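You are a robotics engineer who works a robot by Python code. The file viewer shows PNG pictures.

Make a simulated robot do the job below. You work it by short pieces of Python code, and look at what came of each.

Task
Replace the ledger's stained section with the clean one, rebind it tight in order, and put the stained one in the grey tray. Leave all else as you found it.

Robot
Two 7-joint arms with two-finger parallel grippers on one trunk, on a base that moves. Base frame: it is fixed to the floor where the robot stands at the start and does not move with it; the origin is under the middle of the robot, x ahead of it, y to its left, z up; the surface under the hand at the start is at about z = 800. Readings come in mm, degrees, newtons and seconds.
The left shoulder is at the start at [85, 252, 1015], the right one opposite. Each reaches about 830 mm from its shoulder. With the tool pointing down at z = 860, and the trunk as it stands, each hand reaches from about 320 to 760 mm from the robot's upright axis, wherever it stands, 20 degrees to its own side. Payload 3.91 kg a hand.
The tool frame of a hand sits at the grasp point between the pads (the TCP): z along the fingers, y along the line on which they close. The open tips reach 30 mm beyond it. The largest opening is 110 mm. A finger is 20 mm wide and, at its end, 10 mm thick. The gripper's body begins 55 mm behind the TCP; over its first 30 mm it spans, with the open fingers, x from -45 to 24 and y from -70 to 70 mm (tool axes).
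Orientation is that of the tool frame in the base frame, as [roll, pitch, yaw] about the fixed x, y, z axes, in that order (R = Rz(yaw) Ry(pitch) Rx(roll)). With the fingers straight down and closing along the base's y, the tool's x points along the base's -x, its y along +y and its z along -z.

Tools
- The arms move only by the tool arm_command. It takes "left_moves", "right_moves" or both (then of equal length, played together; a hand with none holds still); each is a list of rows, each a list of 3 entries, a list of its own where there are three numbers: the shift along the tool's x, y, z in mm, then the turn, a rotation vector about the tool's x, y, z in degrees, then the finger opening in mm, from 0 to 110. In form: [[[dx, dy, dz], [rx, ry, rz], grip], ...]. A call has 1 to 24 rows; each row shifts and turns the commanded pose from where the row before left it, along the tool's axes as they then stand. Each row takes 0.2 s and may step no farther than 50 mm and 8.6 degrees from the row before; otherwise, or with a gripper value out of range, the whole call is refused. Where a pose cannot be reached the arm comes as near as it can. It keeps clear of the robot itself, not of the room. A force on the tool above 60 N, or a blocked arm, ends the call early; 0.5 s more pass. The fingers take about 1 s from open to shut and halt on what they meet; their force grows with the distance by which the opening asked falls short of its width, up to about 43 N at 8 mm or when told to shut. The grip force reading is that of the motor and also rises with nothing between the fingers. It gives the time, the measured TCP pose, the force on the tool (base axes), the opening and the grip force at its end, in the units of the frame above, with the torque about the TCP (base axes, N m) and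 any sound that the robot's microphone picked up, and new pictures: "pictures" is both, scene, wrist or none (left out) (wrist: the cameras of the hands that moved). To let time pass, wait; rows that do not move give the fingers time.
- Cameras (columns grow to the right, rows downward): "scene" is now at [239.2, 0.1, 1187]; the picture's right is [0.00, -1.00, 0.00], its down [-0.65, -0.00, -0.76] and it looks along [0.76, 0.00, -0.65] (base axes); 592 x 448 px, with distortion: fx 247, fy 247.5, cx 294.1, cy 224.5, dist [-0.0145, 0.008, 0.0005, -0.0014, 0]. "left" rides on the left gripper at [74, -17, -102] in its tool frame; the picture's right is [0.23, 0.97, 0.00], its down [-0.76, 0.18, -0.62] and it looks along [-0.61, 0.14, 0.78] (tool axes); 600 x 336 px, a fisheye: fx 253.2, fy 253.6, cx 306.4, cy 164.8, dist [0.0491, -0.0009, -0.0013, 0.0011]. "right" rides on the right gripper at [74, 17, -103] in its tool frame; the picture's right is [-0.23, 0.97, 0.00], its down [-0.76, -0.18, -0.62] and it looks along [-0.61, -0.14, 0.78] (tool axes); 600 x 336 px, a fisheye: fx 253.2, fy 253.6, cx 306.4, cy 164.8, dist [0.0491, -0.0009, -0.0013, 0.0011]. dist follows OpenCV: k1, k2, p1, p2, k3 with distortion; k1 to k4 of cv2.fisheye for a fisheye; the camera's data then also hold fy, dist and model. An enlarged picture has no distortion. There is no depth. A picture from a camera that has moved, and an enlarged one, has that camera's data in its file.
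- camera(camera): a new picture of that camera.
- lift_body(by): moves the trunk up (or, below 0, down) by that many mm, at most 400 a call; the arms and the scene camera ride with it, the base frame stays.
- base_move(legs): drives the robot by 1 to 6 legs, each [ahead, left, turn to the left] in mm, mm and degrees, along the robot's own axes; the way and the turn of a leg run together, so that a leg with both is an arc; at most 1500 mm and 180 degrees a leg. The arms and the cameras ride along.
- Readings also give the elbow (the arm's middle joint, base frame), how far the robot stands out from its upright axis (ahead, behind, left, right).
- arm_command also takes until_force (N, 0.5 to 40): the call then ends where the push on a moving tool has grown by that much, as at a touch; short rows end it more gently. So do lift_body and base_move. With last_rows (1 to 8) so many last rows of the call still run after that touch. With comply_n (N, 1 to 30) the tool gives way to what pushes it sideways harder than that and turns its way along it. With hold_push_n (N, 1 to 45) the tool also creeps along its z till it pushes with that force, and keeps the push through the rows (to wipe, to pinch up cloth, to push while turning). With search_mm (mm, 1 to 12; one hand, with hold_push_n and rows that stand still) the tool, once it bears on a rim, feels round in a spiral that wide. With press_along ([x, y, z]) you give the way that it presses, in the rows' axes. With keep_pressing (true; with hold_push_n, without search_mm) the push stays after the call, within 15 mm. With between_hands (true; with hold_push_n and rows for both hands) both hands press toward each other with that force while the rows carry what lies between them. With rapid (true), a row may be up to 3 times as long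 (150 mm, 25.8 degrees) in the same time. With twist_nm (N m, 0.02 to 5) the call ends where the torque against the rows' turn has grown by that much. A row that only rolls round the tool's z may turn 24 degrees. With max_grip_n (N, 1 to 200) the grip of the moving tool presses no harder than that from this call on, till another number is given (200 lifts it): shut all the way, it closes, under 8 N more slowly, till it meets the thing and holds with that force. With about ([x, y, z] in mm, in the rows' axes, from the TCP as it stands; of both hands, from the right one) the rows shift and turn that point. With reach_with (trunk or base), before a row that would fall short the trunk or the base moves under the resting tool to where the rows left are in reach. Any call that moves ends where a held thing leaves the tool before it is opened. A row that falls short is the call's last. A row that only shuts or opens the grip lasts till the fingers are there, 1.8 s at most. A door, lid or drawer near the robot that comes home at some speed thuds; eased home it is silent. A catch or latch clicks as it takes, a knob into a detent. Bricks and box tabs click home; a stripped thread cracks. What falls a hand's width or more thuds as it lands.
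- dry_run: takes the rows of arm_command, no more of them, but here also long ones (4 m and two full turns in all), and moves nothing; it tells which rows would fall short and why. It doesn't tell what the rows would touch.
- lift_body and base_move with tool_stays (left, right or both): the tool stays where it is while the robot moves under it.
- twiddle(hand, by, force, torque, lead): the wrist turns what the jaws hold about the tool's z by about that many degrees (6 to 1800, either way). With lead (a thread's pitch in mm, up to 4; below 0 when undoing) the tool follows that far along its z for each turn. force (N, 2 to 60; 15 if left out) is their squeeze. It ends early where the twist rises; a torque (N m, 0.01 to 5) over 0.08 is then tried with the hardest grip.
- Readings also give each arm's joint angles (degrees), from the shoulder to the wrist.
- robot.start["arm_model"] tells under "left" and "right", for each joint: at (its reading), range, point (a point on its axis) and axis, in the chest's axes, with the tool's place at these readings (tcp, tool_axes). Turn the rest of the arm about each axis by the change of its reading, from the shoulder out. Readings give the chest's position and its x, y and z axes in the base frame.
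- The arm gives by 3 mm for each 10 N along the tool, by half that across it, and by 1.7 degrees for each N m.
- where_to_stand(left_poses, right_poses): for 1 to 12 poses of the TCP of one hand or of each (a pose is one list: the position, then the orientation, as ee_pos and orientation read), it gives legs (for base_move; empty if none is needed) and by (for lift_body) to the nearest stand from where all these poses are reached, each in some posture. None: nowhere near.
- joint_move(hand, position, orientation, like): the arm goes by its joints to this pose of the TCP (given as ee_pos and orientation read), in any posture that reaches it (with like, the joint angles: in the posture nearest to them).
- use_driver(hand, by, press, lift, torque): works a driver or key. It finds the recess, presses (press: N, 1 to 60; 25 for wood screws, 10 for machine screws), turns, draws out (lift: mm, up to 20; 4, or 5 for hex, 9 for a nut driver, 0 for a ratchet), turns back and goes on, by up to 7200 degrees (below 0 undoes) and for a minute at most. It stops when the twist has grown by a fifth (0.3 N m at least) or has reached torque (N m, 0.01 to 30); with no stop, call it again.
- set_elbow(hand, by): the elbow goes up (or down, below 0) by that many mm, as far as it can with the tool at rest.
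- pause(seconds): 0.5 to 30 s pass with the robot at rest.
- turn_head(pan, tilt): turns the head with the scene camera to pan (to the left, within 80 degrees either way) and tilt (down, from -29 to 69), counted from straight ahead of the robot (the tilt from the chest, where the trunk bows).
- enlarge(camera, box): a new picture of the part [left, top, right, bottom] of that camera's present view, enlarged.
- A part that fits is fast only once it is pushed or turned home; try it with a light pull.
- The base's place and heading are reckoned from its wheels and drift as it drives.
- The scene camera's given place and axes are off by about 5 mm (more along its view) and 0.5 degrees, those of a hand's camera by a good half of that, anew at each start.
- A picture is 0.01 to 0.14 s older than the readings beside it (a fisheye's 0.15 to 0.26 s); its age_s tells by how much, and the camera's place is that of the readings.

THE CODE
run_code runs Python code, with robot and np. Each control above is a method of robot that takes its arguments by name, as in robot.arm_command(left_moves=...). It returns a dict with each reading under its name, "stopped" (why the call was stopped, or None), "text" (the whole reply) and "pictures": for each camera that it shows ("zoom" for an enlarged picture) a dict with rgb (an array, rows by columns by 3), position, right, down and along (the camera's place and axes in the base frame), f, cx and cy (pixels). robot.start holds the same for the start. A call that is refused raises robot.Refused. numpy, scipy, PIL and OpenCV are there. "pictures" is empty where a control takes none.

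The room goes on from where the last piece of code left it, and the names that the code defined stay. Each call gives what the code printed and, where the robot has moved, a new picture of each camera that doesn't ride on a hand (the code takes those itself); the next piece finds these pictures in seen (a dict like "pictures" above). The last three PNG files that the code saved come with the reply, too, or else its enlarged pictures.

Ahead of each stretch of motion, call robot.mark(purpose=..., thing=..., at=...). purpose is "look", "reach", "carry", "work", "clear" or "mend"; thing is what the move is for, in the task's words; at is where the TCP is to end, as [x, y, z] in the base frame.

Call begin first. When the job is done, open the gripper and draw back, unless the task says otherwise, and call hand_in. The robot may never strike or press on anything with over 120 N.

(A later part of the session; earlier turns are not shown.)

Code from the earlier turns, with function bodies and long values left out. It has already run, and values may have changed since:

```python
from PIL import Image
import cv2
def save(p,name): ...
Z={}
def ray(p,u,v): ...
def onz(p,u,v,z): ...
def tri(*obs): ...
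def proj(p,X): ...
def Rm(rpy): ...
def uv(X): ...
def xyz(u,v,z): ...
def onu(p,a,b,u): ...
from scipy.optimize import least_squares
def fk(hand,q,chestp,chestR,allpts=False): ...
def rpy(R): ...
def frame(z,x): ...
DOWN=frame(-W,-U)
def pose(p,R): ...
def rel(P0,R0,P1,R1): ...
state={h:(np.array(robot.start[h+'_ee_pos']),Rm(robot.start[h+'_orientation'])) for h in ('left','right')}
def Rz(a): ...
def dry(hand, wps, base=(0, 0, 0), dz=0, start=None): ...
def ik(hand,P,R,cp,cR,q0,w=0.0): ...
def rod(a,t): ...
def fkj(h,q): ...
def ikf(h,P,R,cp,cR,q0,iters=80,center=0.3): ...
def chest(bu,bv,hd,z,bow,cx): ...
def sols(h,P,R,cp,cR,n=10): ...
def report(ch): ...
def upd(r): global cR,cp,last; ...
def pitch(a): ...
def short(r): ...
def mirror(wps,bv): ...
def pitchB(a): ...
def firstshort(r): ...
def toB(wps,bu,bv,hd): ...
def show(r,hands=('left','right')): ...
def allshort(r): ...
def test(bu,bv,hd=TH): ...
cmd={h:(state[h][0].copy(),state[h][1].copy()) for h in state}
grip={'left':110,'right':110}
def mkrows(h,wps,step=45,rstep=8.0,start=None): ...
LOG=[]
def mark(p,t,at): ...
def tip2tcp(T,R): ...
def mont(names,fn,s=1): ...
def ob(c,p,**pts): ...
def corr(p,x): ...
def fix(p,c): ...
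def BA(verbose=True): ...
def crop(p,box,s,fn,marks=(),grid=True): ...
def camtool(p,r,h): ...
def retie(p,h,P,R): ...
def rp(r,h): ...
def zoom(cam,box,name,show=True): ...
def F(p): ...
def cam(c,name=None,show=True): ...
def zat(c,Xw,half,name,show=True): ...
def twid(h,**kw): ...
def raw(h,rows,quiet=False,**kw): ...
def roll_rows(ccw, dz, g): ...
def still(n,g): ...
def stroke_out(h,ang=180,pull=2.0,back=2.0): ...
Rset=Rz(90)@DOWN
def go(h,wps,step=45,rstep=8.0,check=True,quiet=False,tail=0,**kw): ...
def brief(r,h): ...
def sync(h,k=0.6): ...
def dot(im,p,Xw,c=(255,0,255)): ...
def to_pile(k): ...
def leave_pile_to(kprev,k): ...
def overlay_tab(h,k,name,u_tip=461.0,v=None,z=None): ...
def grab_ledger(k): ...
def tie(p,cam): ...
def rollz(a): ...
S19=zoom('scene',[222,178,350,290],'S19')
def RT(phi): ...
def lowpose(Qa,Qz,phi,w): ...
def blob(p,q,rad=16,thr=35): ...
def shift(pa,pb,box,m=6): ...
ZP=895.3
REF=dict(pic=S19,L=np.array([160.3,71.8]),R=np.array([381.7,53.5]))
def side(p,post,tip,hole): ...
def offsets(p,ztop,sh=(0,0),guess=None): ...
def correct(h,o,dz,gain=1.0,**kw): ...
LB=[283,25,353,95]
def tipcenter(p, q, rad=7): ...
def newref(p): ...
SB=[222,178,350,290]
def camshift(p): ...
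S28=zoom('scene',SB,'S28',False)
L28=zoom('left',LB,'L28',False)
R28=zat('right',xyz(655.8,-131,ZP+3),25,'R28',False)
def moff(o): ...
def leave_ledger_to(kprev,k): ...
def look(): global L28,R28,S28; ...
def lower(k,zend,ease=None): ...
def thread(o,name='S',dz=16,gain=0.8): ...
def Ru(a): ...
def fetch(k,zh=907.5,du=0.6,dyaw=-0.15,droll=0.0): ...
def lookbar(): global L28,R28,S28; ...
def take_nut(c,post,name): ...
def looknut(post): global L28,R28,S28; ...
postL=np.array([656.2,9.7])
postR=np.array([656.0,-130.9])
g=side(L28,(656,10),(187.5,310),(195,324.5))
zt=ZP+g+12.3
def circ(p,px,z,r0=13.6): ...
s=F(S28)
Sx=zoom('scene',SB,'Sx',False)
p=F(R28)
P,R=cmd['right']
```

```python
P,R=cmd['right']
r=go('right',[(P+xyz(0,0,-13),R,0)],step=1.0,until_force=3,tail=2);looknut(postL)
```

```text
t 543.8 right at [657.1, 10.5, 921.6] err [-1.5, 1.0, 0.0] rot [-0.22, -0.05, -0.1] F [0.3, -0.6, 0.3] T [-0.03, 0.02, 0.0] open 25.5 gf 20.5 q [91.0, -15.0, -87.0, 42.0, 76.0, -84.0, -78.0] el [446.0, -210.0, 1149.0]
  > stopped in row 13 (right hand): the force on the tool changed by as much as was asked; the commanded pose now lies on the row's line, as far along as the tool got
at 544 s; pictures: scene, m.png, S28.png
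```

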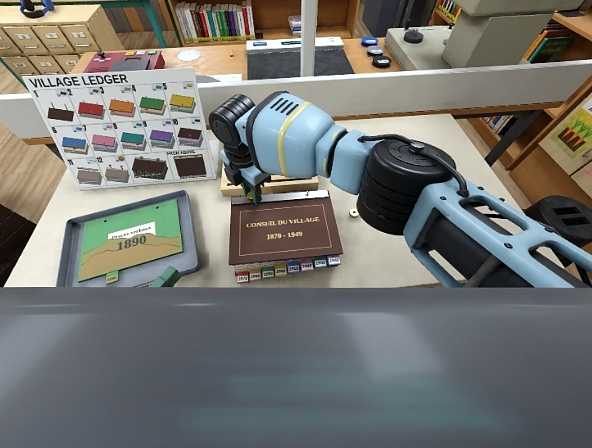

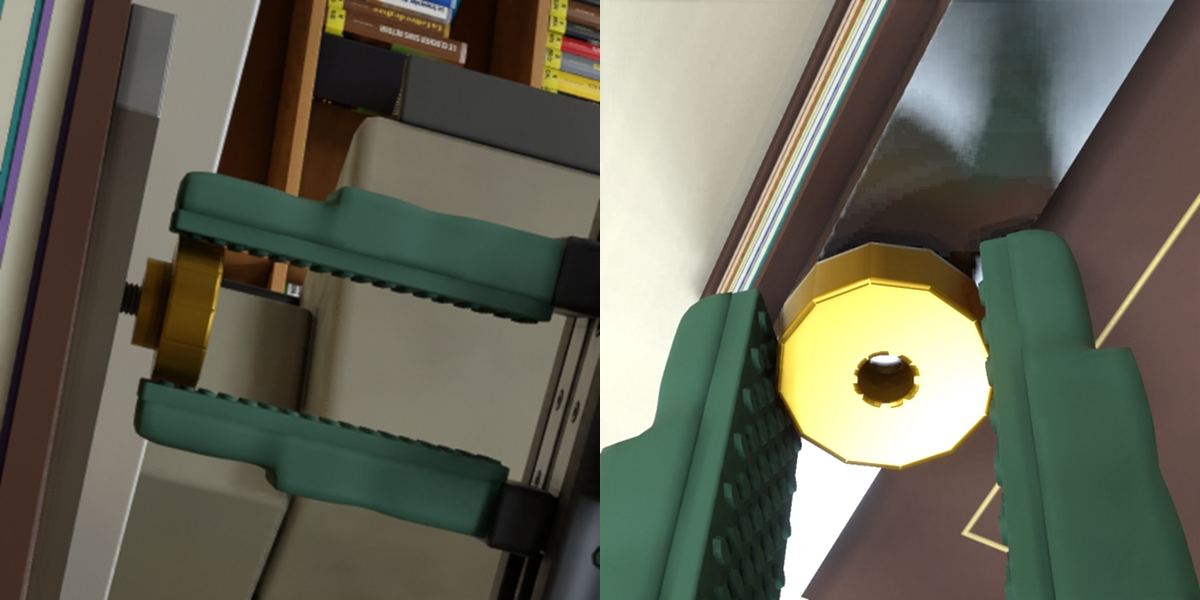

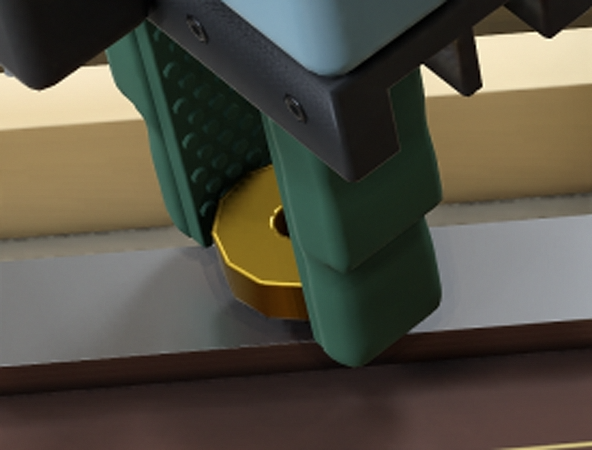

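```python
h='right'
mark('work',"ledger's left nut",xyz(*postL,917))
P,R=cmd[h];d=R.T@xyz(-0.9,-0.4,-1.2)
r=raw(h,[[[float(a) for a in d],[0,0,0],0]]+roll_rows(-180,-0.5,0)+still(2,0),max_grip_n=15,twist_nm=0.15,quiet=True);brief(r,h)
a=zoom('left',LB,'a',False)
if not r['stopped']:
    r=raw(h,[[[0,0,-1.0],[0,0,0],35]]+roll_rows(180,0,35)+still(1,0),max_grip_n=15,quiet=True);brief(r,h)
    b=zoom('left',LB,'b',False)
    r=raw(h,[[[0,0,1.0],[0,0,0],0]]+roll_rows(-180,-0.5,0)+still(2,0),max_grip_n=15,twist_nm=0.15,quiet=True);brief(r,h)
    c=zoom('left',LB,'c',False)
    Image.fromarray(np.hstack([cv2.resize(p['rgb'][200:420,90:260],None,fx=2,fy=2,interpolation=cv2.INTER_CUBIC) for p in (L28,a,b,c)])).save('m.png')
```

```text
t 546.1 right at [656.1, 10.2, 918.4] err [-1.6, 1.1, -1.5] rot [0.14, -0.01, -0.0] F [1.6, 2.3, 2.8] T [-0.03, 0.02, 0.03] open 24.4 gf 11.3 q [85.0, -16.0, -74.0, 42.0, 62.0, -89.0, 100.0] el [437.0, -204.0, 1129.0]
t 550.1 right at [656.2, 9.2, 920.0] err [-1.5, 0.1, -0.9] rot [0.14, -0.01, 0.5] F [3.0, 3.2, 0.0] T [-0.01, -0.02, 0.01] open 24.4 gf 12.2 q [90.0, -15.0, -85.0, 43.0, 74.0, -85.0, -79.0] el [445.0, -211.0, 1147.0]
t 552.4 right at [656.4, 9.1, 919.5] err [-1.3, 0.0, 0.1] rot [0.06, -0.08, -0.2] F [2.9, 1.2, 3.7] T [0.03, 0.01, 0.04] open 24.5 gf 12.4 q [86.0, -16.0, -74.0, 42.0, 62.0, -89.0, 100.0] el [437.0, -208.0, 1126.0]
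at 552 s; pictures: scene, m.png
```

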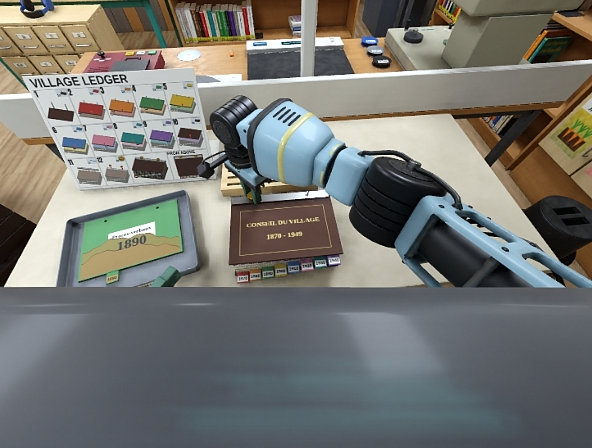

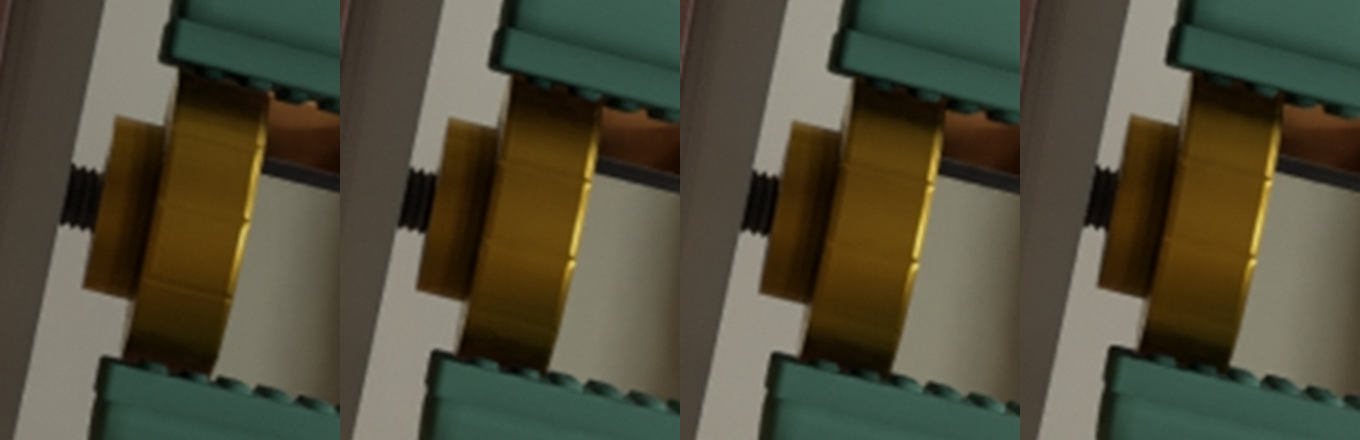

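```python
def stroke_in(h,pre=0.0,ang=180,shiftw=(0,0),tw=0.15,up=0.0):
    R=cmd[h][1];d=R.T@xyz(shiftw[0],shiftw[1],up)
    r=raw(h,[[[float(a) for a in d],[0,0,0],35]]+roll_rows(ang,0,35)+still(1,0),max_grip_n=15,quiet=True)
    if r['stopped']: brief(r,h);return r
    rows=roll_rows(-ang,-ang/360,0);rows[0][0][2]+=pre
    r=raw(h,rows+still(2,0),max_grip_n=15,twist_nm=tw,quiet=True);brief(r,h);return r
ims=[c]
for i in range(3):
    r=stroke_in(h,pre=0.5,shiftw=(0.5,0.3) if i==0 else (0,0),up=1.0 if i==0 else 0.5)
    ims.append(zoom('left',LB,'a',False))
    if r['stopped']: break
Image.fromarray(np.hstack([cv2.resize(p['rgb'][200:420,90:260],None,fx=2,fy=2,interpolation=cv2.INTER_CUBIC) for p in ims])).save('m.png')
```

```text
t 557.7 right at [657.2, 9.2, 919.9] err [-1.0, -0.2, 0.5] rot [0.09, 0.21, -0.1] F [0.2, 1.0, 3.4] T [0.06, 0.02, 0.0] open 24.7 gf 12.2 q [86.0, -16.0, -74.0, 42.0, 62.0, -89.0, 99.0] el [436.0, -206.0, 1124.0]
t 563.4 right at [656.9, 10.5, 918.2] err [-1.3, 1.1, -0.7] rot [0.25, 0.47, 0.0] F [-1.6, 1.3, 3.1] T [-0.06, 0.02, 0.08] open 24.7 gf 12.1 q [86.0, -16.0, -75.0, 42.0, 62.0, -89.0, 99.0] el [442.0, -203.0, 1125.0]
t 569.1 right at [656.9, 11.1, 917.8] err [-1.3, 1.7, -0.6] rot [-0.0, 0.0, -0.1] F [0.7, 3.4, 1.7] T [-0.01, 0.03, 0.0] open 24.5 gf 12.4 q [85.0, -16.0, -74.0, 42.0, 61.0, -89.0, 99.0] el [438.0, -205.0, 1126.0]
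at 569 s; pictures: scene, m.png
```

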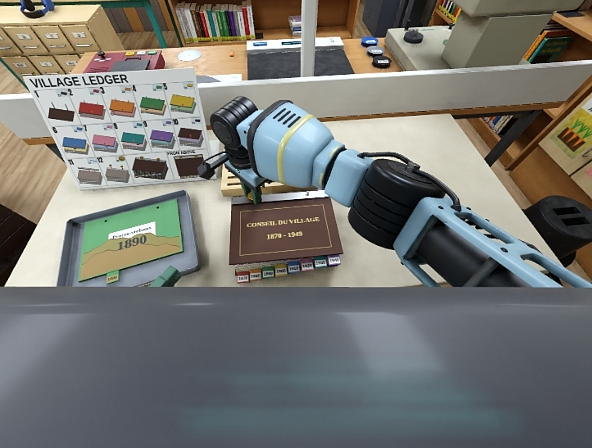

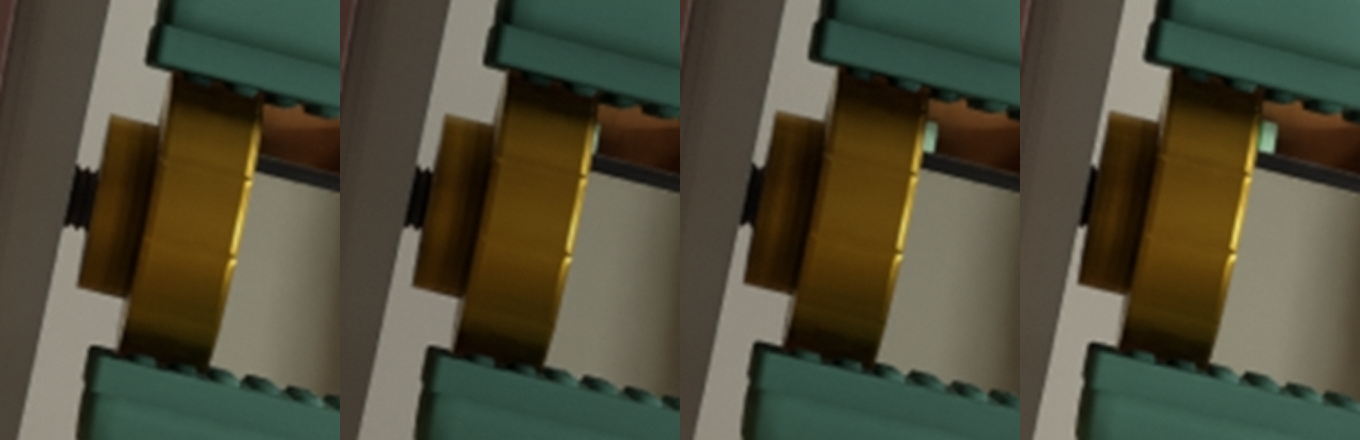

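```python
ims=[]
for i in range(8):
    r=stroke_in(h,pre=0.0,shiftw=(0,0.4) if i==0 else (0,0),up=0.5 if i==0 else 0,tw=0.13)
    ims.append(zoom('left',LB,'a',False))
    if r['stopped'] or r['right_torque'][2]>0.11: break
Image.fromarray(np.hstack([cv2.resize(p['rgb'][200:420,90:230],None,fx=1.5,fy=1.5,interpolation=cv2.INTER_CUBIC) for p in ims])).save('m.png')
print(np.degrees(np.arctan2(*(uv(-state[h][1][:,0])[[1,0]]))))
```

```text
t 574.8 right at [656.4, 9.7, 916.0] err [-1.8, -0.1, -2.4] rot [-0.05, 0.22, -0.1] F [-0.4, 0.8, 0.6] T [0.04, 0.0, -0.03] open 24.8 gf 12.6 q [86.0, -16.0, -75.0, 41.0, 62.0, -89.0, 99.0] el [433.0, -205.0, 1124.0]
t 580.5 right at [657.4, 9.9, 916.0] err [-0.8, 0.1, -1.9] rot [0.02, 0.28, 0.1] F [0.3, 0.3, 3.1] T [-0.02, 0.07, -0.01] open 24.5 gf 11.8 q [86.0, -16.0, -76.0, 41.0, 63.0, -88.0, 99.0] el [437.0, -201.0, 1131.0]
t 586.7 right at [658.0, 9.5, 915.0] err [0.0, 0.0, 0.0] rot [0.0, 0.0, 0.0] F [1.0, 1.2, 0.0] T [0.02, 0.01, -0.09] open 24.7 gf 12.7 q [86.0, -16.0, -76.0, 41.0, 64.0, -88.0, 65.0] el [437.0, -207.0, 1131.0]
  > stopped in row 7 (right hand): the torque grew by the amount asked; the commanded pose is now the measured one
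-15.900000000000006
at 587 s; pictures: scene, m.png
```

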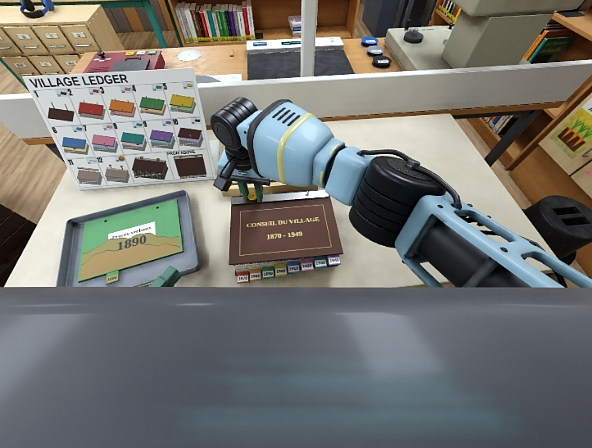

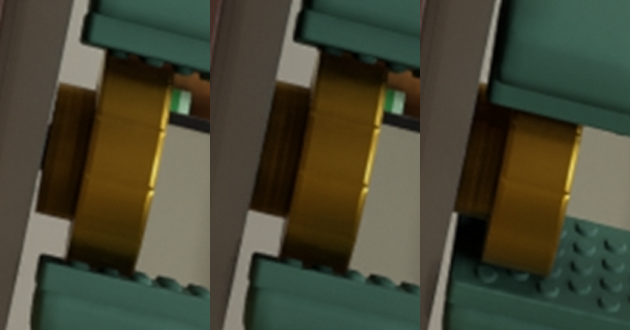

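```python
def tighten(h,target=0.22,stepdeg=6,maxdeg=40):
    tot=0
    while tot<maxdeg:
        r=raw(h,[[[0,0,stepdeg/720],[0,0,stepdeg/2],0]]*2+still(2,0),max_grip_n=200,twist_nm=0.35,quiet=True);tot+=stepdeg
        print(tot,r['stopped'],'Tz',r[h+'_torque'][2],'F',uv(np.array(r[h+'_wrist_force'])),'yaw',round(float(np.degrees(np.arctan2(*(uv(-state[h][1][:,0])[[1,0]])))),1),'open',r[h+'_opening'],uv(state[h][0]))
        if r['stopped'] or r[h+'_torque'][2]>=target: break
    return r
r=tighten(h)
zoom('right',[245,75,365,175],'R');zoom('left',LB,'L')
```

```text
6 None Tz 0.1 F [0.67 0.78 0.  ] yaw -21.7 open 24.4 [657.97   9.54 915.  ]
12 None Tz 0.15 F [-0.06  0.73  0.  ] yaw -27.6 open 24.4 [657.95   9.44 915.  ]
18 None Tz 0.11 F [ 0.25 -0.77  0.4 ] yaw -33.3 open 24.4 [657.95   9.44 915.  ]
24 None Tz 0.11 F [ 0.61 -0.02  0.  ] yaw -39.9 open 24.4 [657.95   9.44 915.  ]
30 None Tz 0.14 F [-0.47  0.71  0.4 ] yaw -45.5 open 24.4 [657.93   9.34 914.9 ]
36 None Tz 0.13 F [ 0.22 -0.45  0.1 ] yaw -51.4 open 24.4 [657.93   9.34 914.9 ]
42 None Tz 0.14 F [ 0.47 -0.71 -0.7 ] yaw -57.6 open 24.4 [657.83   9.36 914.9 ]
at 593 s; pictures: scene, R.png, L.png
```

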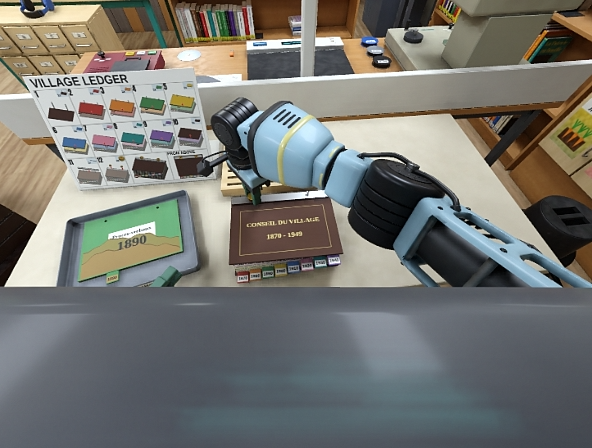

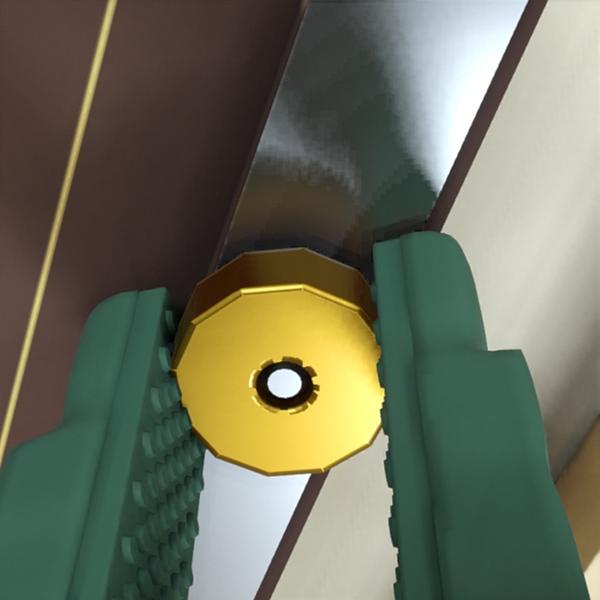

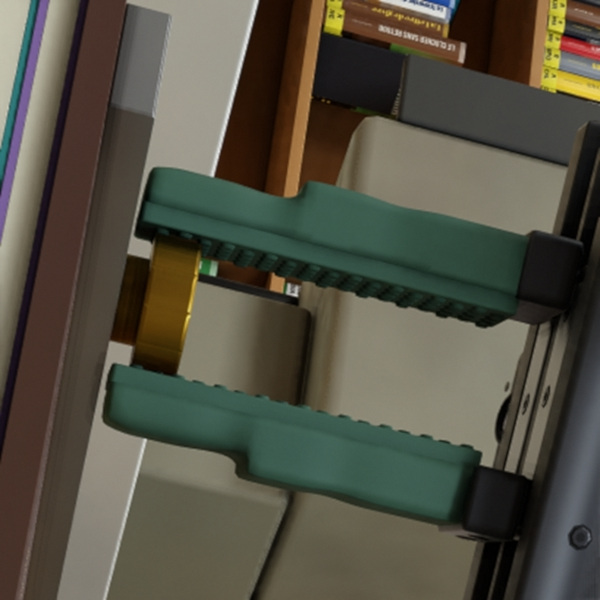

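```python
r=tighten(h,target=0.19,stepdeg=12,maxdeg=36)
print(r['text'].split('\n')[-3:],r['right_joint angles'],uv(np.array(r['right_elbow'])))
```

```text
12 None Tz 0.16 F [-0.32 -1.06 -0.1 ] yaw -69.3 open 24.4 [657.81   9.26 914.9 ]
24 None Tz 0.15 F [-0.41 -0.02  0.6 ] yaw -81.7 open 24.4 [657.71   9.28 914.8 ]
36 None Tz 0.23 F [0.37 0.84 0.3 ] yaw -93.6 open 24.4 [657.71   9.28 914.8 ]
['chest position: [141.8, -13.4, 1231.2]', 'chest axes: [[0.9605, 0.0876, -0.264], [-0.0908, 0.9959, 0.0], [0.263, 0.024, 0.9645]]', 'head pan, tilt: [0.0, 58.0]'] [83.0, -16.7, -69.4, 41.6, 56.0, -90.6, 141.5] [ 432.74 -203.35 1117.4 ]
at 596 s; pictures: scene
```

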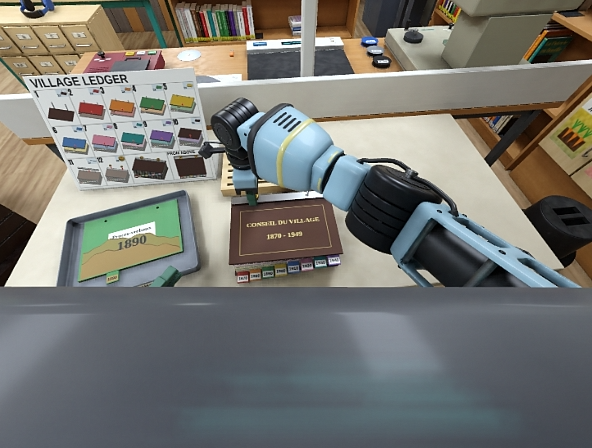

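```python
sync('right',0.7)
P,R=cmd['right'];p=uv(P)
mark('clear',"ledger's left nut",xyz(p[0],p[1],940))
r=go('right',[(P,R,38),(xyz(p[0],p[1],938),Rz(-85)@DOWN,38)],step=14,quiet=True)
R30_=Rz(30)@DOWN
mark('reach',"ledger's right nut",xyz(634.8,-265.5,833))
r=go('right',[(xyz(652,-60,948),Rz(-45)@DOWN,40),(xyz(640,-225,945),Rz(5)@DOWN,40),(xyz(635,-262,905),Rz(24)@DOWN,40),(xyz(634.8,-265.5,852),R30_,40,16)],step=42,rstep=8.4,tail=2)
sync('right',0.7)
R33=zoom('right',[245,75,365,175],'R33');S33=zoom('scene',SB,'S33')
```

```text
t 601.5 right at [634.2, -266.4, 851.6] err [-0.6, -0.9, -0.4] rot [-0.24, 0.21, -0.2] F [0.6, 0.6, -0.2] T [0.0, -0.03, -0.01] open 38.9 gf 0.0 q [79.0, 28.0, -80.0, 77.0, 68.0, -83.0, 13.0] el [397.0, -450.0, 1095.0]
at 602 s; pictures: scene, R33.png, S33.png
```

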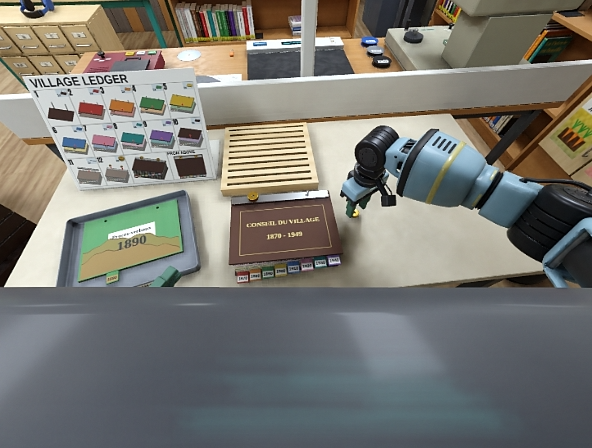

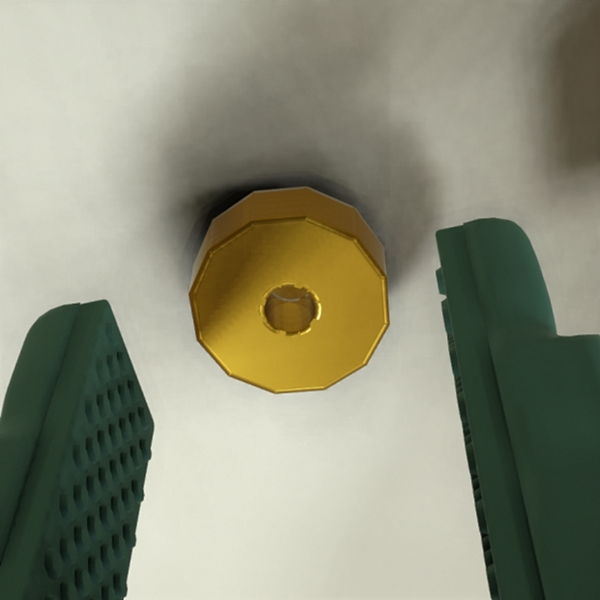

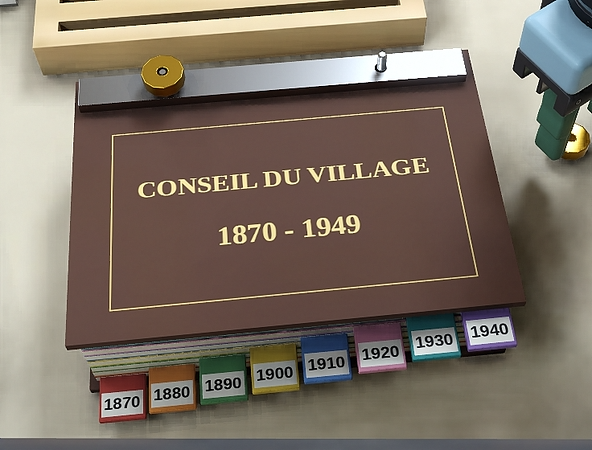

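```python
c=uv(onz(F(R33),291,309,812.5))[:2];print(c)
c=(c+np.array([634.8,-265.5]))/2
r=go('right',[(xyz(*c,840),R30_,36,8),(xyz(*c,833),R30_,36,3)],until_force=4)
if not r['stopped']:
    r=go('right',[(cmd['right'][0],R30_,0)],max_grip_n=20,tail=2)
    mark('carry',"ledger's right nut",xyz(*postR,922))
    R130=Rz(130)@DOWN
    rows,end,g=mkrows('right',[(xyz(*c,852),Rz(36)@DOWN,0,10),(xyz(c[0]+1,c[1]+4,905),Rz(65)@DOWN,0),(xyz(642,c[1]+40,943),Rz(95)@DOWN,0),(xyz(postR[0]-2,postR[1]-25,946),Rz(125)@DOWN,0),(xyz(postR[0]+0.8,postR[1],932.5),R130,0,12)],step=42,rstep=8.4)
    rows+=still(3,0);print(len(rows),robot.dry_run(right_moves=rows)['text'])
    lrows=[[[0,0,0],[0,0,0],float(min(60,12+6*(i+1)))] for i in range(len(rows))]
    r=robot.arm_command(right_moves=rows,left_moves=lrows);upd(r);LOG.append(r);cmd['right']=end;grip['right']=0;grip['left']=60;brief(r,'right')
    looknut(postR)
```

```text
[ 635.12 -266.1 ]
t 603.0 right at [634.5, -266.1, 834.1] err [-0.4, -0.3, 1.1] rot [-0.24, 0.21, -0.4] F [-0.0, -0.2, 0.7] T [0.01, -0.01, -0.02] open 36.0 gf 0.0 q [78.0, 27.0, -80.0, 75.0, 67.0, -81.0, 12.0] el [392.0, -445.0, 1087.0]
t 604.4 right at [634.4, -266.1, 834.0] err [-0.6, -0.3, 1.0] rot [-0.24, 0.21, 0.3] F [0.2, 0.1, 0.3] T [0.02, 0.02, -0.02] open 26.0 gf 16.7 q [78.0, 27.0, -80.0, 75.0, 67.0, -81.0, 12.0] el [392.0, -445.0, 1087.0]
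20 every row is in reach
t 608.5 right at [655.1, -130.3, 933.7] err [-1.7, 0.6, 1.2] rot [0.14, -0.01, -0.0] F [-0.9, -0.1, -0.6] T [0.04, -0.01, 0.01] open 26.0 gf 16.7 q [91.0, 10.0, -85.0, 70.0, 76.0, -87.0, -77.0] el [449.0, -356.0, 1146.0]
at 609 s; pictures: scene, m.png, S28.png
```

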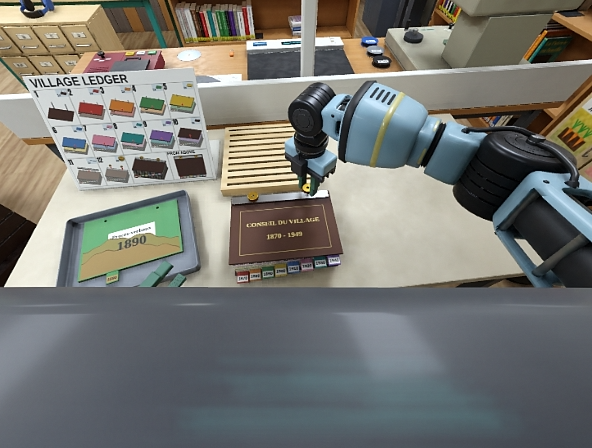

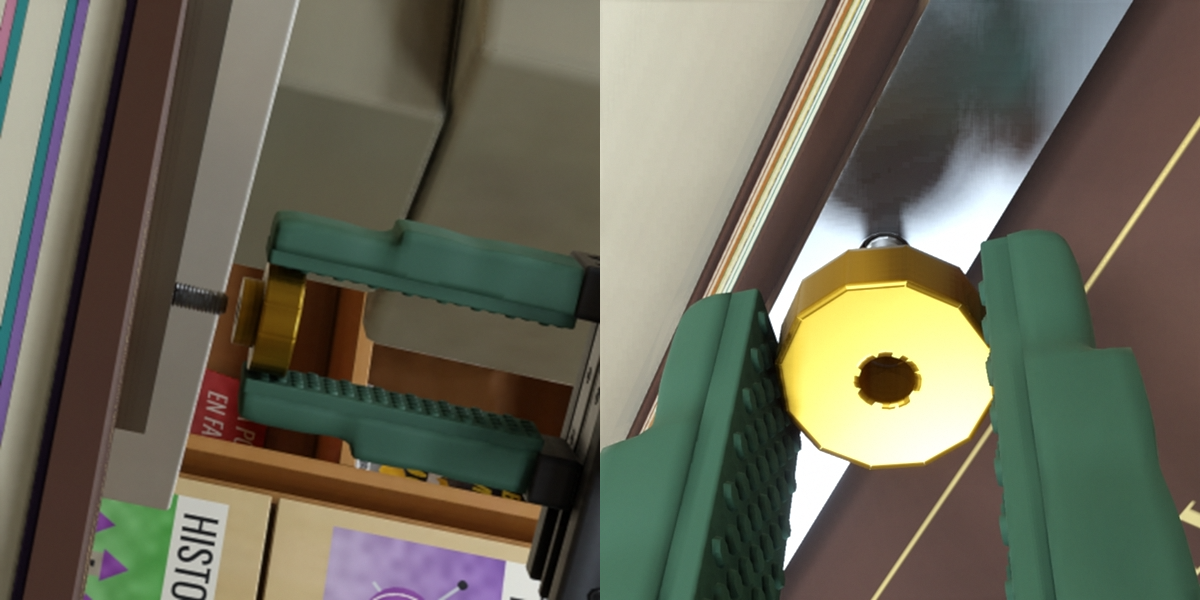

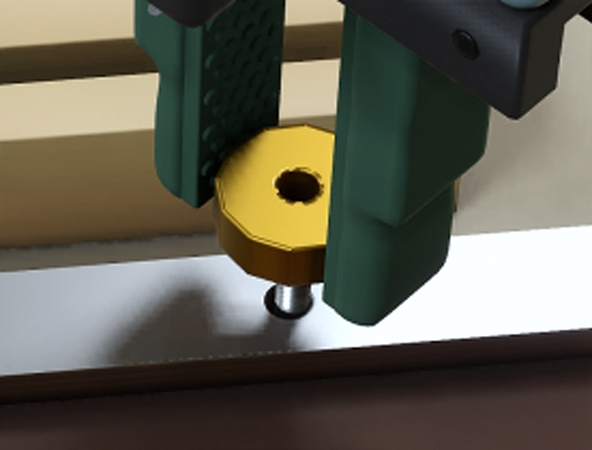

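```python
g=side(L28,(656,-131),(227,303),(237.5,311.5))
zt=ZP+g+13
s=F(S28);n=uv(onz(s,298.5,186,zt));print('nut',n,'post base',uv(onz(s,292.5,299,883.3)))
Sx=zoom('scene',SB,'Sx',False);sh=shift(S33,Sx,(100,125,125,150));pr=shift(S19,S33,(373,46,390,63),5);print(sh,pr)
pp=uv(onz(F(Sx),*(np.array([381.7,53.5])+pr[0]+sh[0]),ZP));print('post',pp,'off',(n-pp)[:2])
```

```text
tip seen at [ 660.2  -128.59  896.35] gap 2.85 lateral -1.43 along [0.87 0.5 ]
nut [ 655.17 -130.74  911.15] post base [ 654.45 -130.89  883.3 ]
(array([-0.05,  0.05]), 0.99) (array([0.25, 0.05]), 0.69)
post [ 655.92 -130.85  895.3 ] off [-0.75  0.11]
at 609 s; pictures: 895_zoom.png
```

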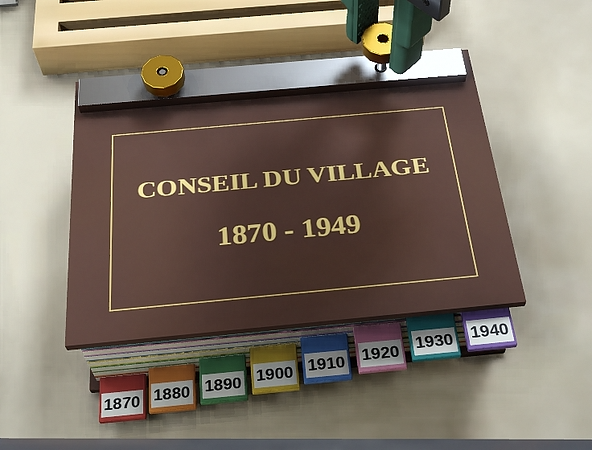

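```python
P,R=cmd['right'];P=P+xyz(0.9,0,0)
r=go('right',[(P,R,0),(P+xyz(0,0,-14),R,0)],step=1.0,until_force=3,tail=2);looknut(postR)
```

```text
t 611.9 right at [657.1, -131.6, 921.8] err [-0.6, -0.7, 0.0] rot [0.06, -0.08, -0.0] F [-0.2, -0.3, 0.6] T [-0.01, -0.02, -0.02] open 25.7 gf 20.7 q [90.0, 10.0, -86.0, 68.0, 75.0, -86.0, -78.0] el [445.0, -355.0, 1141.0]
  > stopped in row 15 (right hand): the force on the tool changed by as much as was asked; the commanded pose now lies on the row's line, as far along as the tool got
at 612 s; pictures: scene, m.png, S28.png
```

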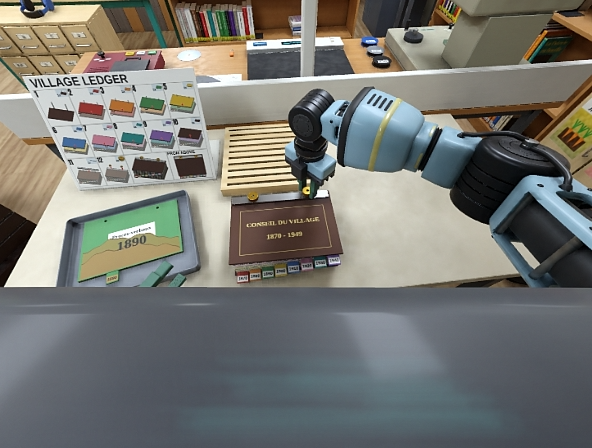

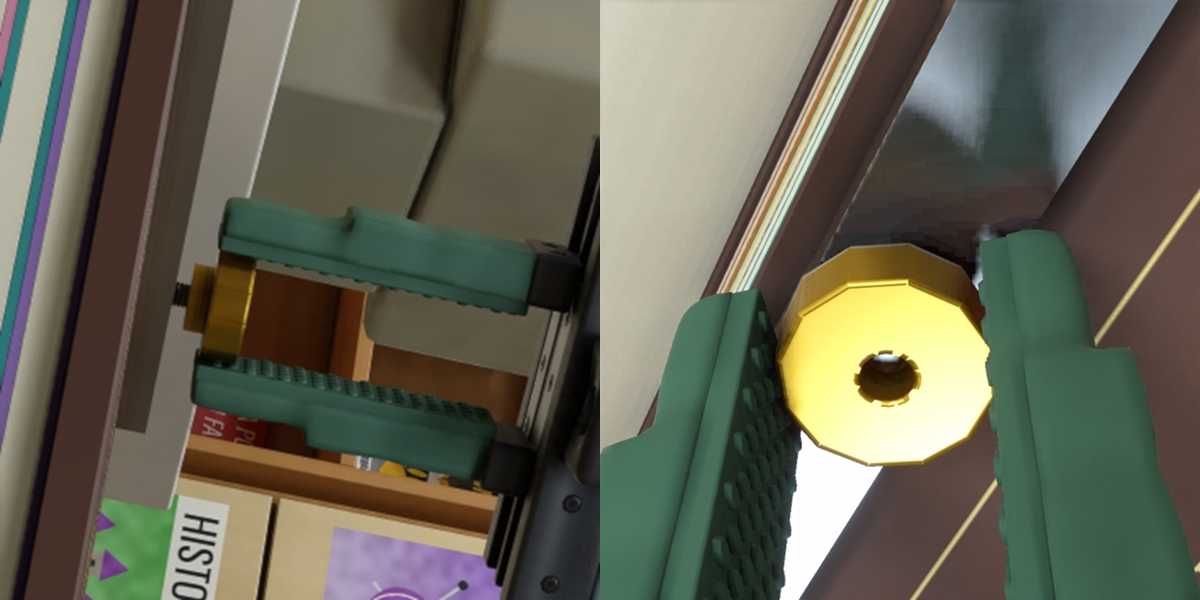

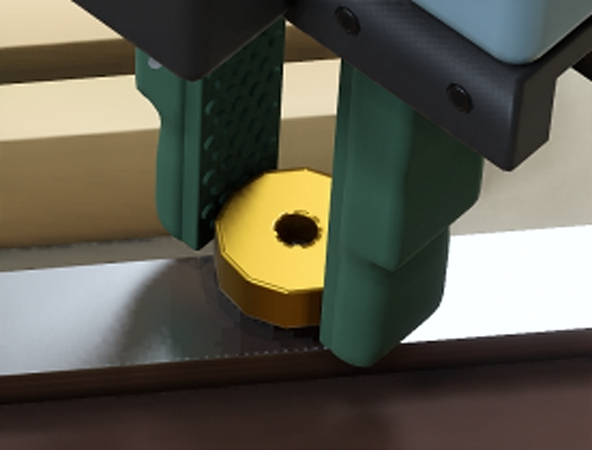

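```python
h='right';LBR=[265,70,335,140]
mark('work',"ledger's right nut",xyz(*postR,917))
P,R=cmd[h];d=R.T@xyz(-0.4,0,-1.2)
r=raw(h,[[[float(a) for a in d],[0,0,0],0]]+roll_rows(-180,-0.5,0)+still(2,0),max_grip_n=15,twist_nm=0.15,quiet=True);brief(r,h)
ims=[L28,zoom('left',LBR,'a',False)]
for i in range(10):
    if r['stopped'] or r['right_torque'][2]>0.11: break
    r=stroke_in(h,pre=0.8 if i<2 else 0,up=1.0 if i==0 else (0.8 if i<3 else 0),tw=0.13)
    ims.append(zoom('left',LBR,'a',False))
Image.fromarray(np.hstack([cv2.resize(p['rgb'][230:370,160:260],None,fx=1.5,fy=1.5,interpolation=cv2.INTER_CUBIC) for p in ims])).save('m.png')
print(np.degrees(np.arctan2(*(uv(-state[h][1][:,0])[[1,0]]))))
```

```text
t 614.2 right at [656.0, -129.7, 921.9] err [-1.3, 1.2, 1.8] rot [-0.28, 0.02, -0.0] F [-2.4, 0.4, 2.7] T [-0.03, 0.07, 0.01] open 26.0 gf 13.5 q [81.0, 8.0, -70.0, 68.0, 61.0, -96.0, 99.0] el [433.0, -340.0, 1100.0]
t 619.8 right at [657.0, -129.9, 919.6] err [-0.3, 1.0, -0.2] rot [0.0, -0.0, -0.2] F [-0.1, -0.6, 2.5] T [0.02, 0.03, 0.02] open 26.0 gf 12.7 q [81.0, 8.0, -70.0, 68.0, 61.0, -95.0, 99.0] el [433.0, -344.0, 1098.0]
t 625.4 right at [656.2, -130.1, 919.1] err [-1.1, 0.8, -0.2] rot [-0.23, -0.19, -0.3] F [-0.2, -1.0, 2.7] T [-0.03, -0.03, -0.05] open 25.9 gf 12.6 q [81.0, 8.0, -70.0, 68.0, 61.0, -95.0, 99.0] el [434.0, -344.0, 1096.0]
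t 631.0 right at [657.4, -130.9, 918.3] err [0.1, -0.0, -1.3] rot [0.05, -0.22, -0.4] F [2.4, 0.2, 0.1] T [-0.06, 0.02, 0.07] open 25.9 gf 12.3 q [81.0, 8.0, -70.0, 69.0, 61.0, -95.0, 99.0] el [433.0, -347.0, 1098.0]
t 636.6 right at [656.6, -130.1, 917.6] err [-0.7, 0.8, -1.5] rot [-0.13, 0.15, -0.5] F [-0.5, -0.2, -0.7] T [0.0, 0.0, -0.02] open 25.8 gf 12.9 q [81.0, 8.0, -71.0, 68.0, 62.0, -95.0, 99.0] el [436.0, -342.0, 1097.0]
t 642.2 right at [657.0, -130.4, 917.2] err [-0.3, 0.5, -1.4] rot [-0.13, 0.15, -0.0] F [-0.3, -1.0, 3.0] T [-0.04, 0.01, -0.05] open 25.8 gf 12.7 q [81.0, 8.0, -70.0, 68.0, 61.0, -95.0, 98.0] el [435.0, -343.0, 1096.0]
t 647.9 right at [656.8, -129.1, 916.0] err [-0.5, 1.8, -2.1] rot [-0.0, 0.0, -0.2] F [-0.7, -0.4, 2.1] T [-0.02, 0.02, 0.0] open 25.9 gf 12.2 q [81.0, 8.0, -71.0, 68.0, 62.0, -94.0, 99.0] el [435.0, -346.0, 1097.0]
t 654.1 right at [655.7, -130.8, 914.9] err [-1.6, 0.1, -2.7] rot [-0.13, 0.15, 0.2] F [-0.1, -0.1, -0.3] T [-0.0, 0.03, -0.07] open 25.9 gf 12.8 q [82.0, 8.0, -72.0, 68.0, 63.0, -94.0, 99.0] el [437.0, -345.0, 1099.0]
t 658.5 right at [655.7, -131.0, 915.0] err [0.0, 0.0, 0.0] rot [0.0, 0.0, 0.0] F [-0.6, 0.0, 0.6] T [0.03, -0.12, -0.13] open 24.7 gf 12.5 q [89.0, 10.0, -85.0, 68.0, 74.0, -86.0, -63.0] el [442.0, -353.0, 1133.0]
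  > stopped in row 3 (right hand): the torque grew by the amount asked; the commanded pose is now the measured one
115.10000000000002
at 658 s; pictures: scene, m.png
```

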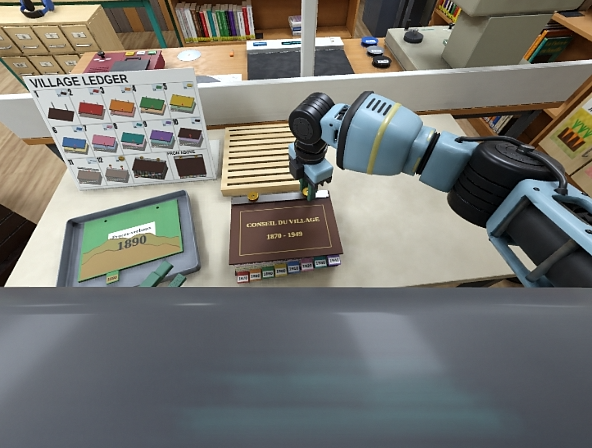

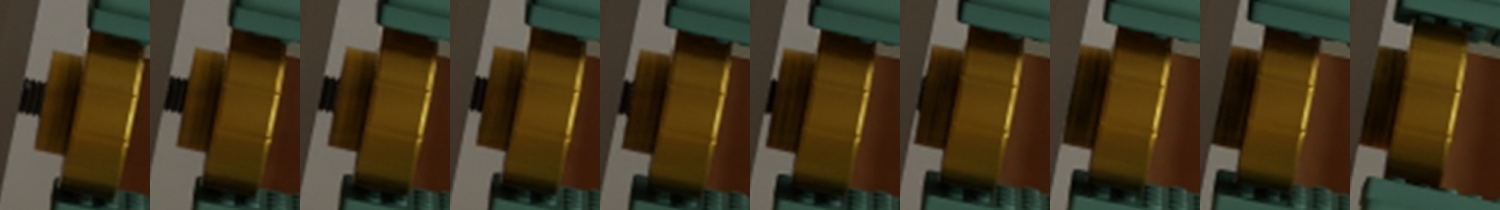

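```python
def tighten(h,target=0.2,stepdeg=15,maxdeg=150):
    tot=0;prev=0
    while tot<maxdeg:
        r=raw(h,[[[0,0,stepdeg/720],[0,0,stepdeg/2],0]]*2+still(3,0),max_grip_n=200,twist_nm=0.4,quiet=True);tot+=stepdeg
        tz=r[h+'_torque'][2]
        print(tot,r['stopped'],'Tz',tz,'F',uv(np.array(r[h+'_wrist_force'])),'yaw',round(float(np.degrees(np.arctan2(*(uv(-state[h][1][:,0])[[1,0]])))),1),'open',r[h+'_opening'],uv(state[h][0]),[l for l in r['text'].split('\n') if 'sound' in l or 'heard' in l])
        if r['stopped'] or (tz+prev)/2>=target-0.015 or tz>0.26: break
        prev=tz
    return r
r=tighten(h)
zoom('right',[245,75,365,175],'R');zoom('left',[250,30,350,130],'L')
```

```text
15 None Tz 0.12 F [-1.43 -0.02 -0.4 ] yaw 100.2 open 24.2 [ 655.63 -131.08  915.  ] []
30 None Tz 0.15 F [0.28 0.35 0.3 ] yaw 85.3 open 24.2 [ 655.63 -131.08  914.9 ] []
45 None Tz 0.2 F [-0.2   0.55  0.1 ] yaw 70.3 open 24.2 [ 655.53 -131.06  914.9 ] []
60 None Tz 0.23 F [0.  0.  0.4] yaw 55.4 open 24.2 [ 655.43 -131.04  914.9 ] []
at 663 s; pictures: scene, R.png, L.png
```

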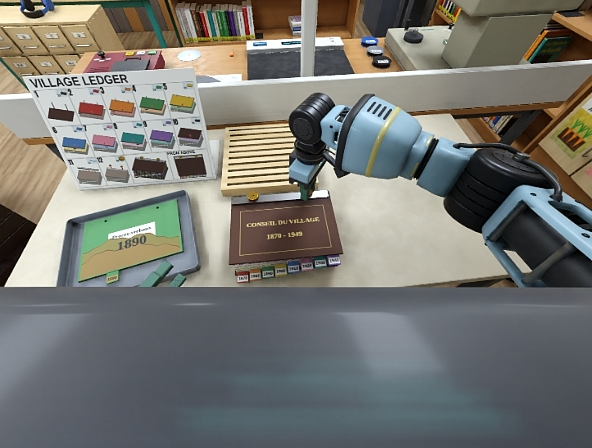

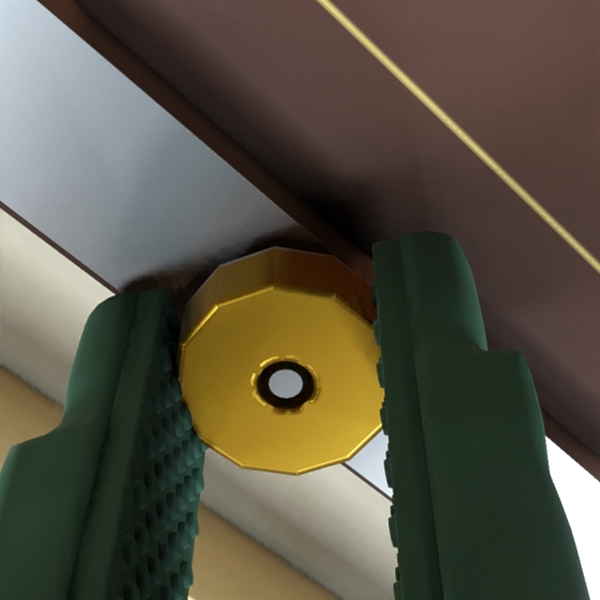

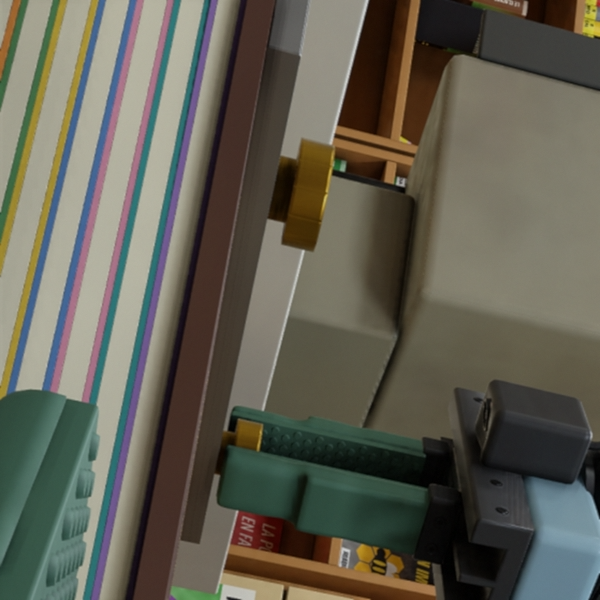

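```python
sync('right',0.7)
P,R=cmd['right'];p=uv(P);R60=Rz(60)@DOWN
mark('clear',"ledger's right nut",xyz(p[0],p[1],935))
r=go('right',[(P,R,38),(xyz(p[0],p[1],934),R60,38)],step=12,quiet=True)
mark('reach',"ledger's left nut",xyz(*postL,916))
r=go('right',[(xyz(656.5,-105,942),R60,38),(xyz(657.5,-15,942),R60,38),(xyz(657.8,9.6,933),R60,38,14)],step=35,tail=2)
sync('right',0.4)
R34=zoom('right',[245,75,365,175],'R34')
```

```text
t 666.4 right at [658.4, 8.9, 933.4] err [0.6, -0.7, 0.4] rot [-0.14, -0.04, -0.3] F [-0.9, -0.5, 0.2] T [0.02, 0.04, 0.02] open 38.2 gf 0.0 q [89.0, -16.0, -80.0, 42.0, 69.0, -88.0, -9.0] el [441.0, -211.0, 1145.0]
at 666 s; pictures: scene, R34.png
```

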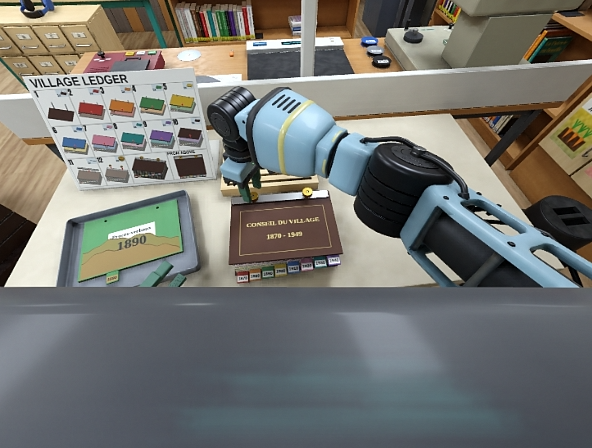

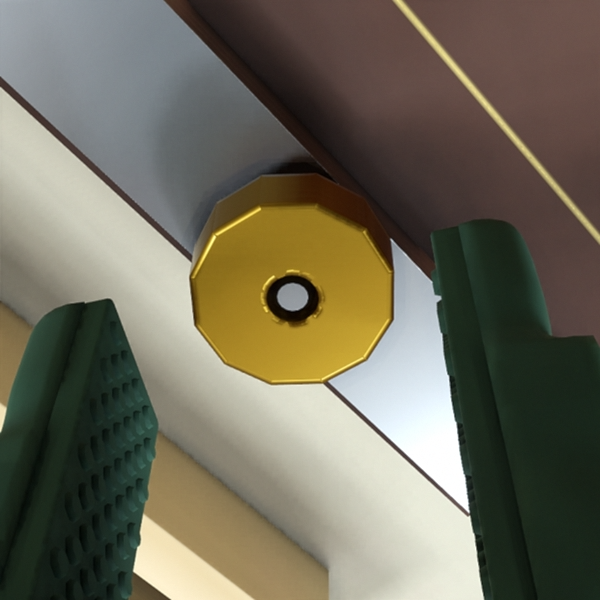

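```python
print({k:(uv(v[0]) if isinstance(v,(tuple,list)) else v) for k,v in cmd.items()} if isinstance(cmd,dict) else cmd)
print(grip)
zoom('scene',SB,'s.png')
zoom('right',[245,75,365,175],'r.png')
```

```text
{'left': array([450., 190., 897.]), 'right': array([658.02,   9.34, 933.16])}
{'left': 60, 'right': 38}
at 666 s; pictures: s.png.png, r.png.png
```

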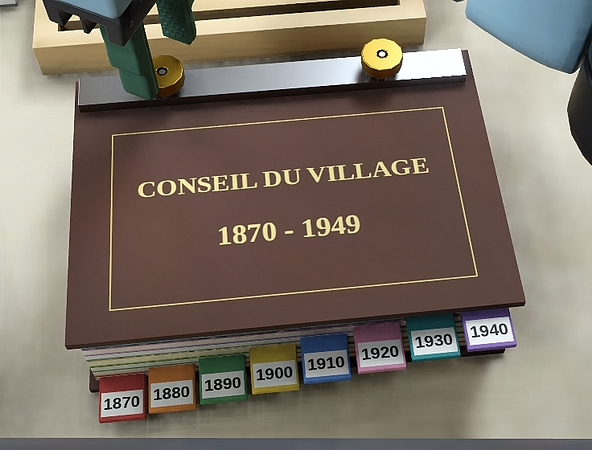

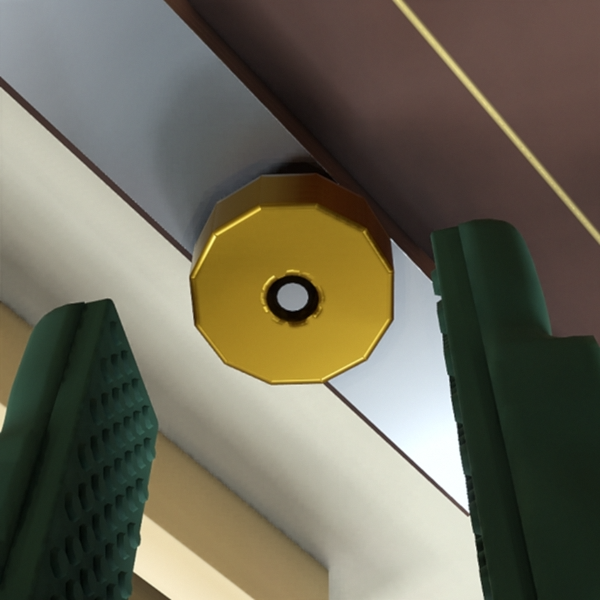

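```python
r=go('right',[(xyz(657.2,9.6,915.5),R60,38,10)],until_force=6)
if not r['stopped']:
    mark('work','left nut of the ledger',xyz(657.2,9.6,915.5))
    r=raw('right',still(1,0)+still(3,0),max_grip_n=200,quiet=True);brief(r,'right')
    r=tighten('right',target=0.2,stepdeg=8,maxdeg=56)
```

```text
t 667.5 right at [658.5, 10.0, 917.2] err [1.3, 0.4, 1.7] rot [-0.22, 0.01, -0.3] F [-0.0, 0.3, 0.4] T [0.02, 0.01, -0.02] open 38.2 gf 0.0 q [88.0, -16.0, -80.0, 40.0, 68.0, -86.0, -10.0] el [440.0, -207.0, 1134.0]
t 668.7 right at [657.4, 10.7, 916.0] err [0.2, 1.1, 0.5] rot [-0.17, 0.1, -0.3] F [-3.0, 0.8, 0.0] T [0.02, 0.02, 0.0] open 25.5 gf 43.1 q [88.0, -16.0, -80.0, 40.0, 68.0, -86.0, -10.0] el [441.0, -203.0, 1138.0]
8 None Tz 0.11 F [-3.2   0.34  0.3 ] yaw 52.0 open 25.5 [657.56  10.54 916.  ] []
16 None Tz 0.11 F [-4.63 -0.19  0.7 ] yaw 44.2 open 25.5 [657.75  10.5  916.  ] []
24 None Tz 0.16 F [-2.55  0.51  0.4 ] yaw 36.3 open 25.5 [657.32   9.87 915.7 ] []
32 None Tz 0.12 F [-2.86 -0.03 -0.6 ] yaw 28.3 open 25.4 [657.5    9.73 915.7 ] []
40 None Tz 0.16 F [-0.21  0.96 -0.4 ] yaw 20.2 open 25.4 [657.48   9.64 915.7 ] []
48 None Tz 0.04 F [-0.26 -0.25  0.5 ] yaw 12.1 open 24.9 [657.53   9.42 915.7 ] []
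56 None Tz 0.05 F [-0.1   0.02  0.1 ] yaw 4.1 open 23.8 [658.71   8.67 914.7 ] []
at 676 s; pictures: scene
```

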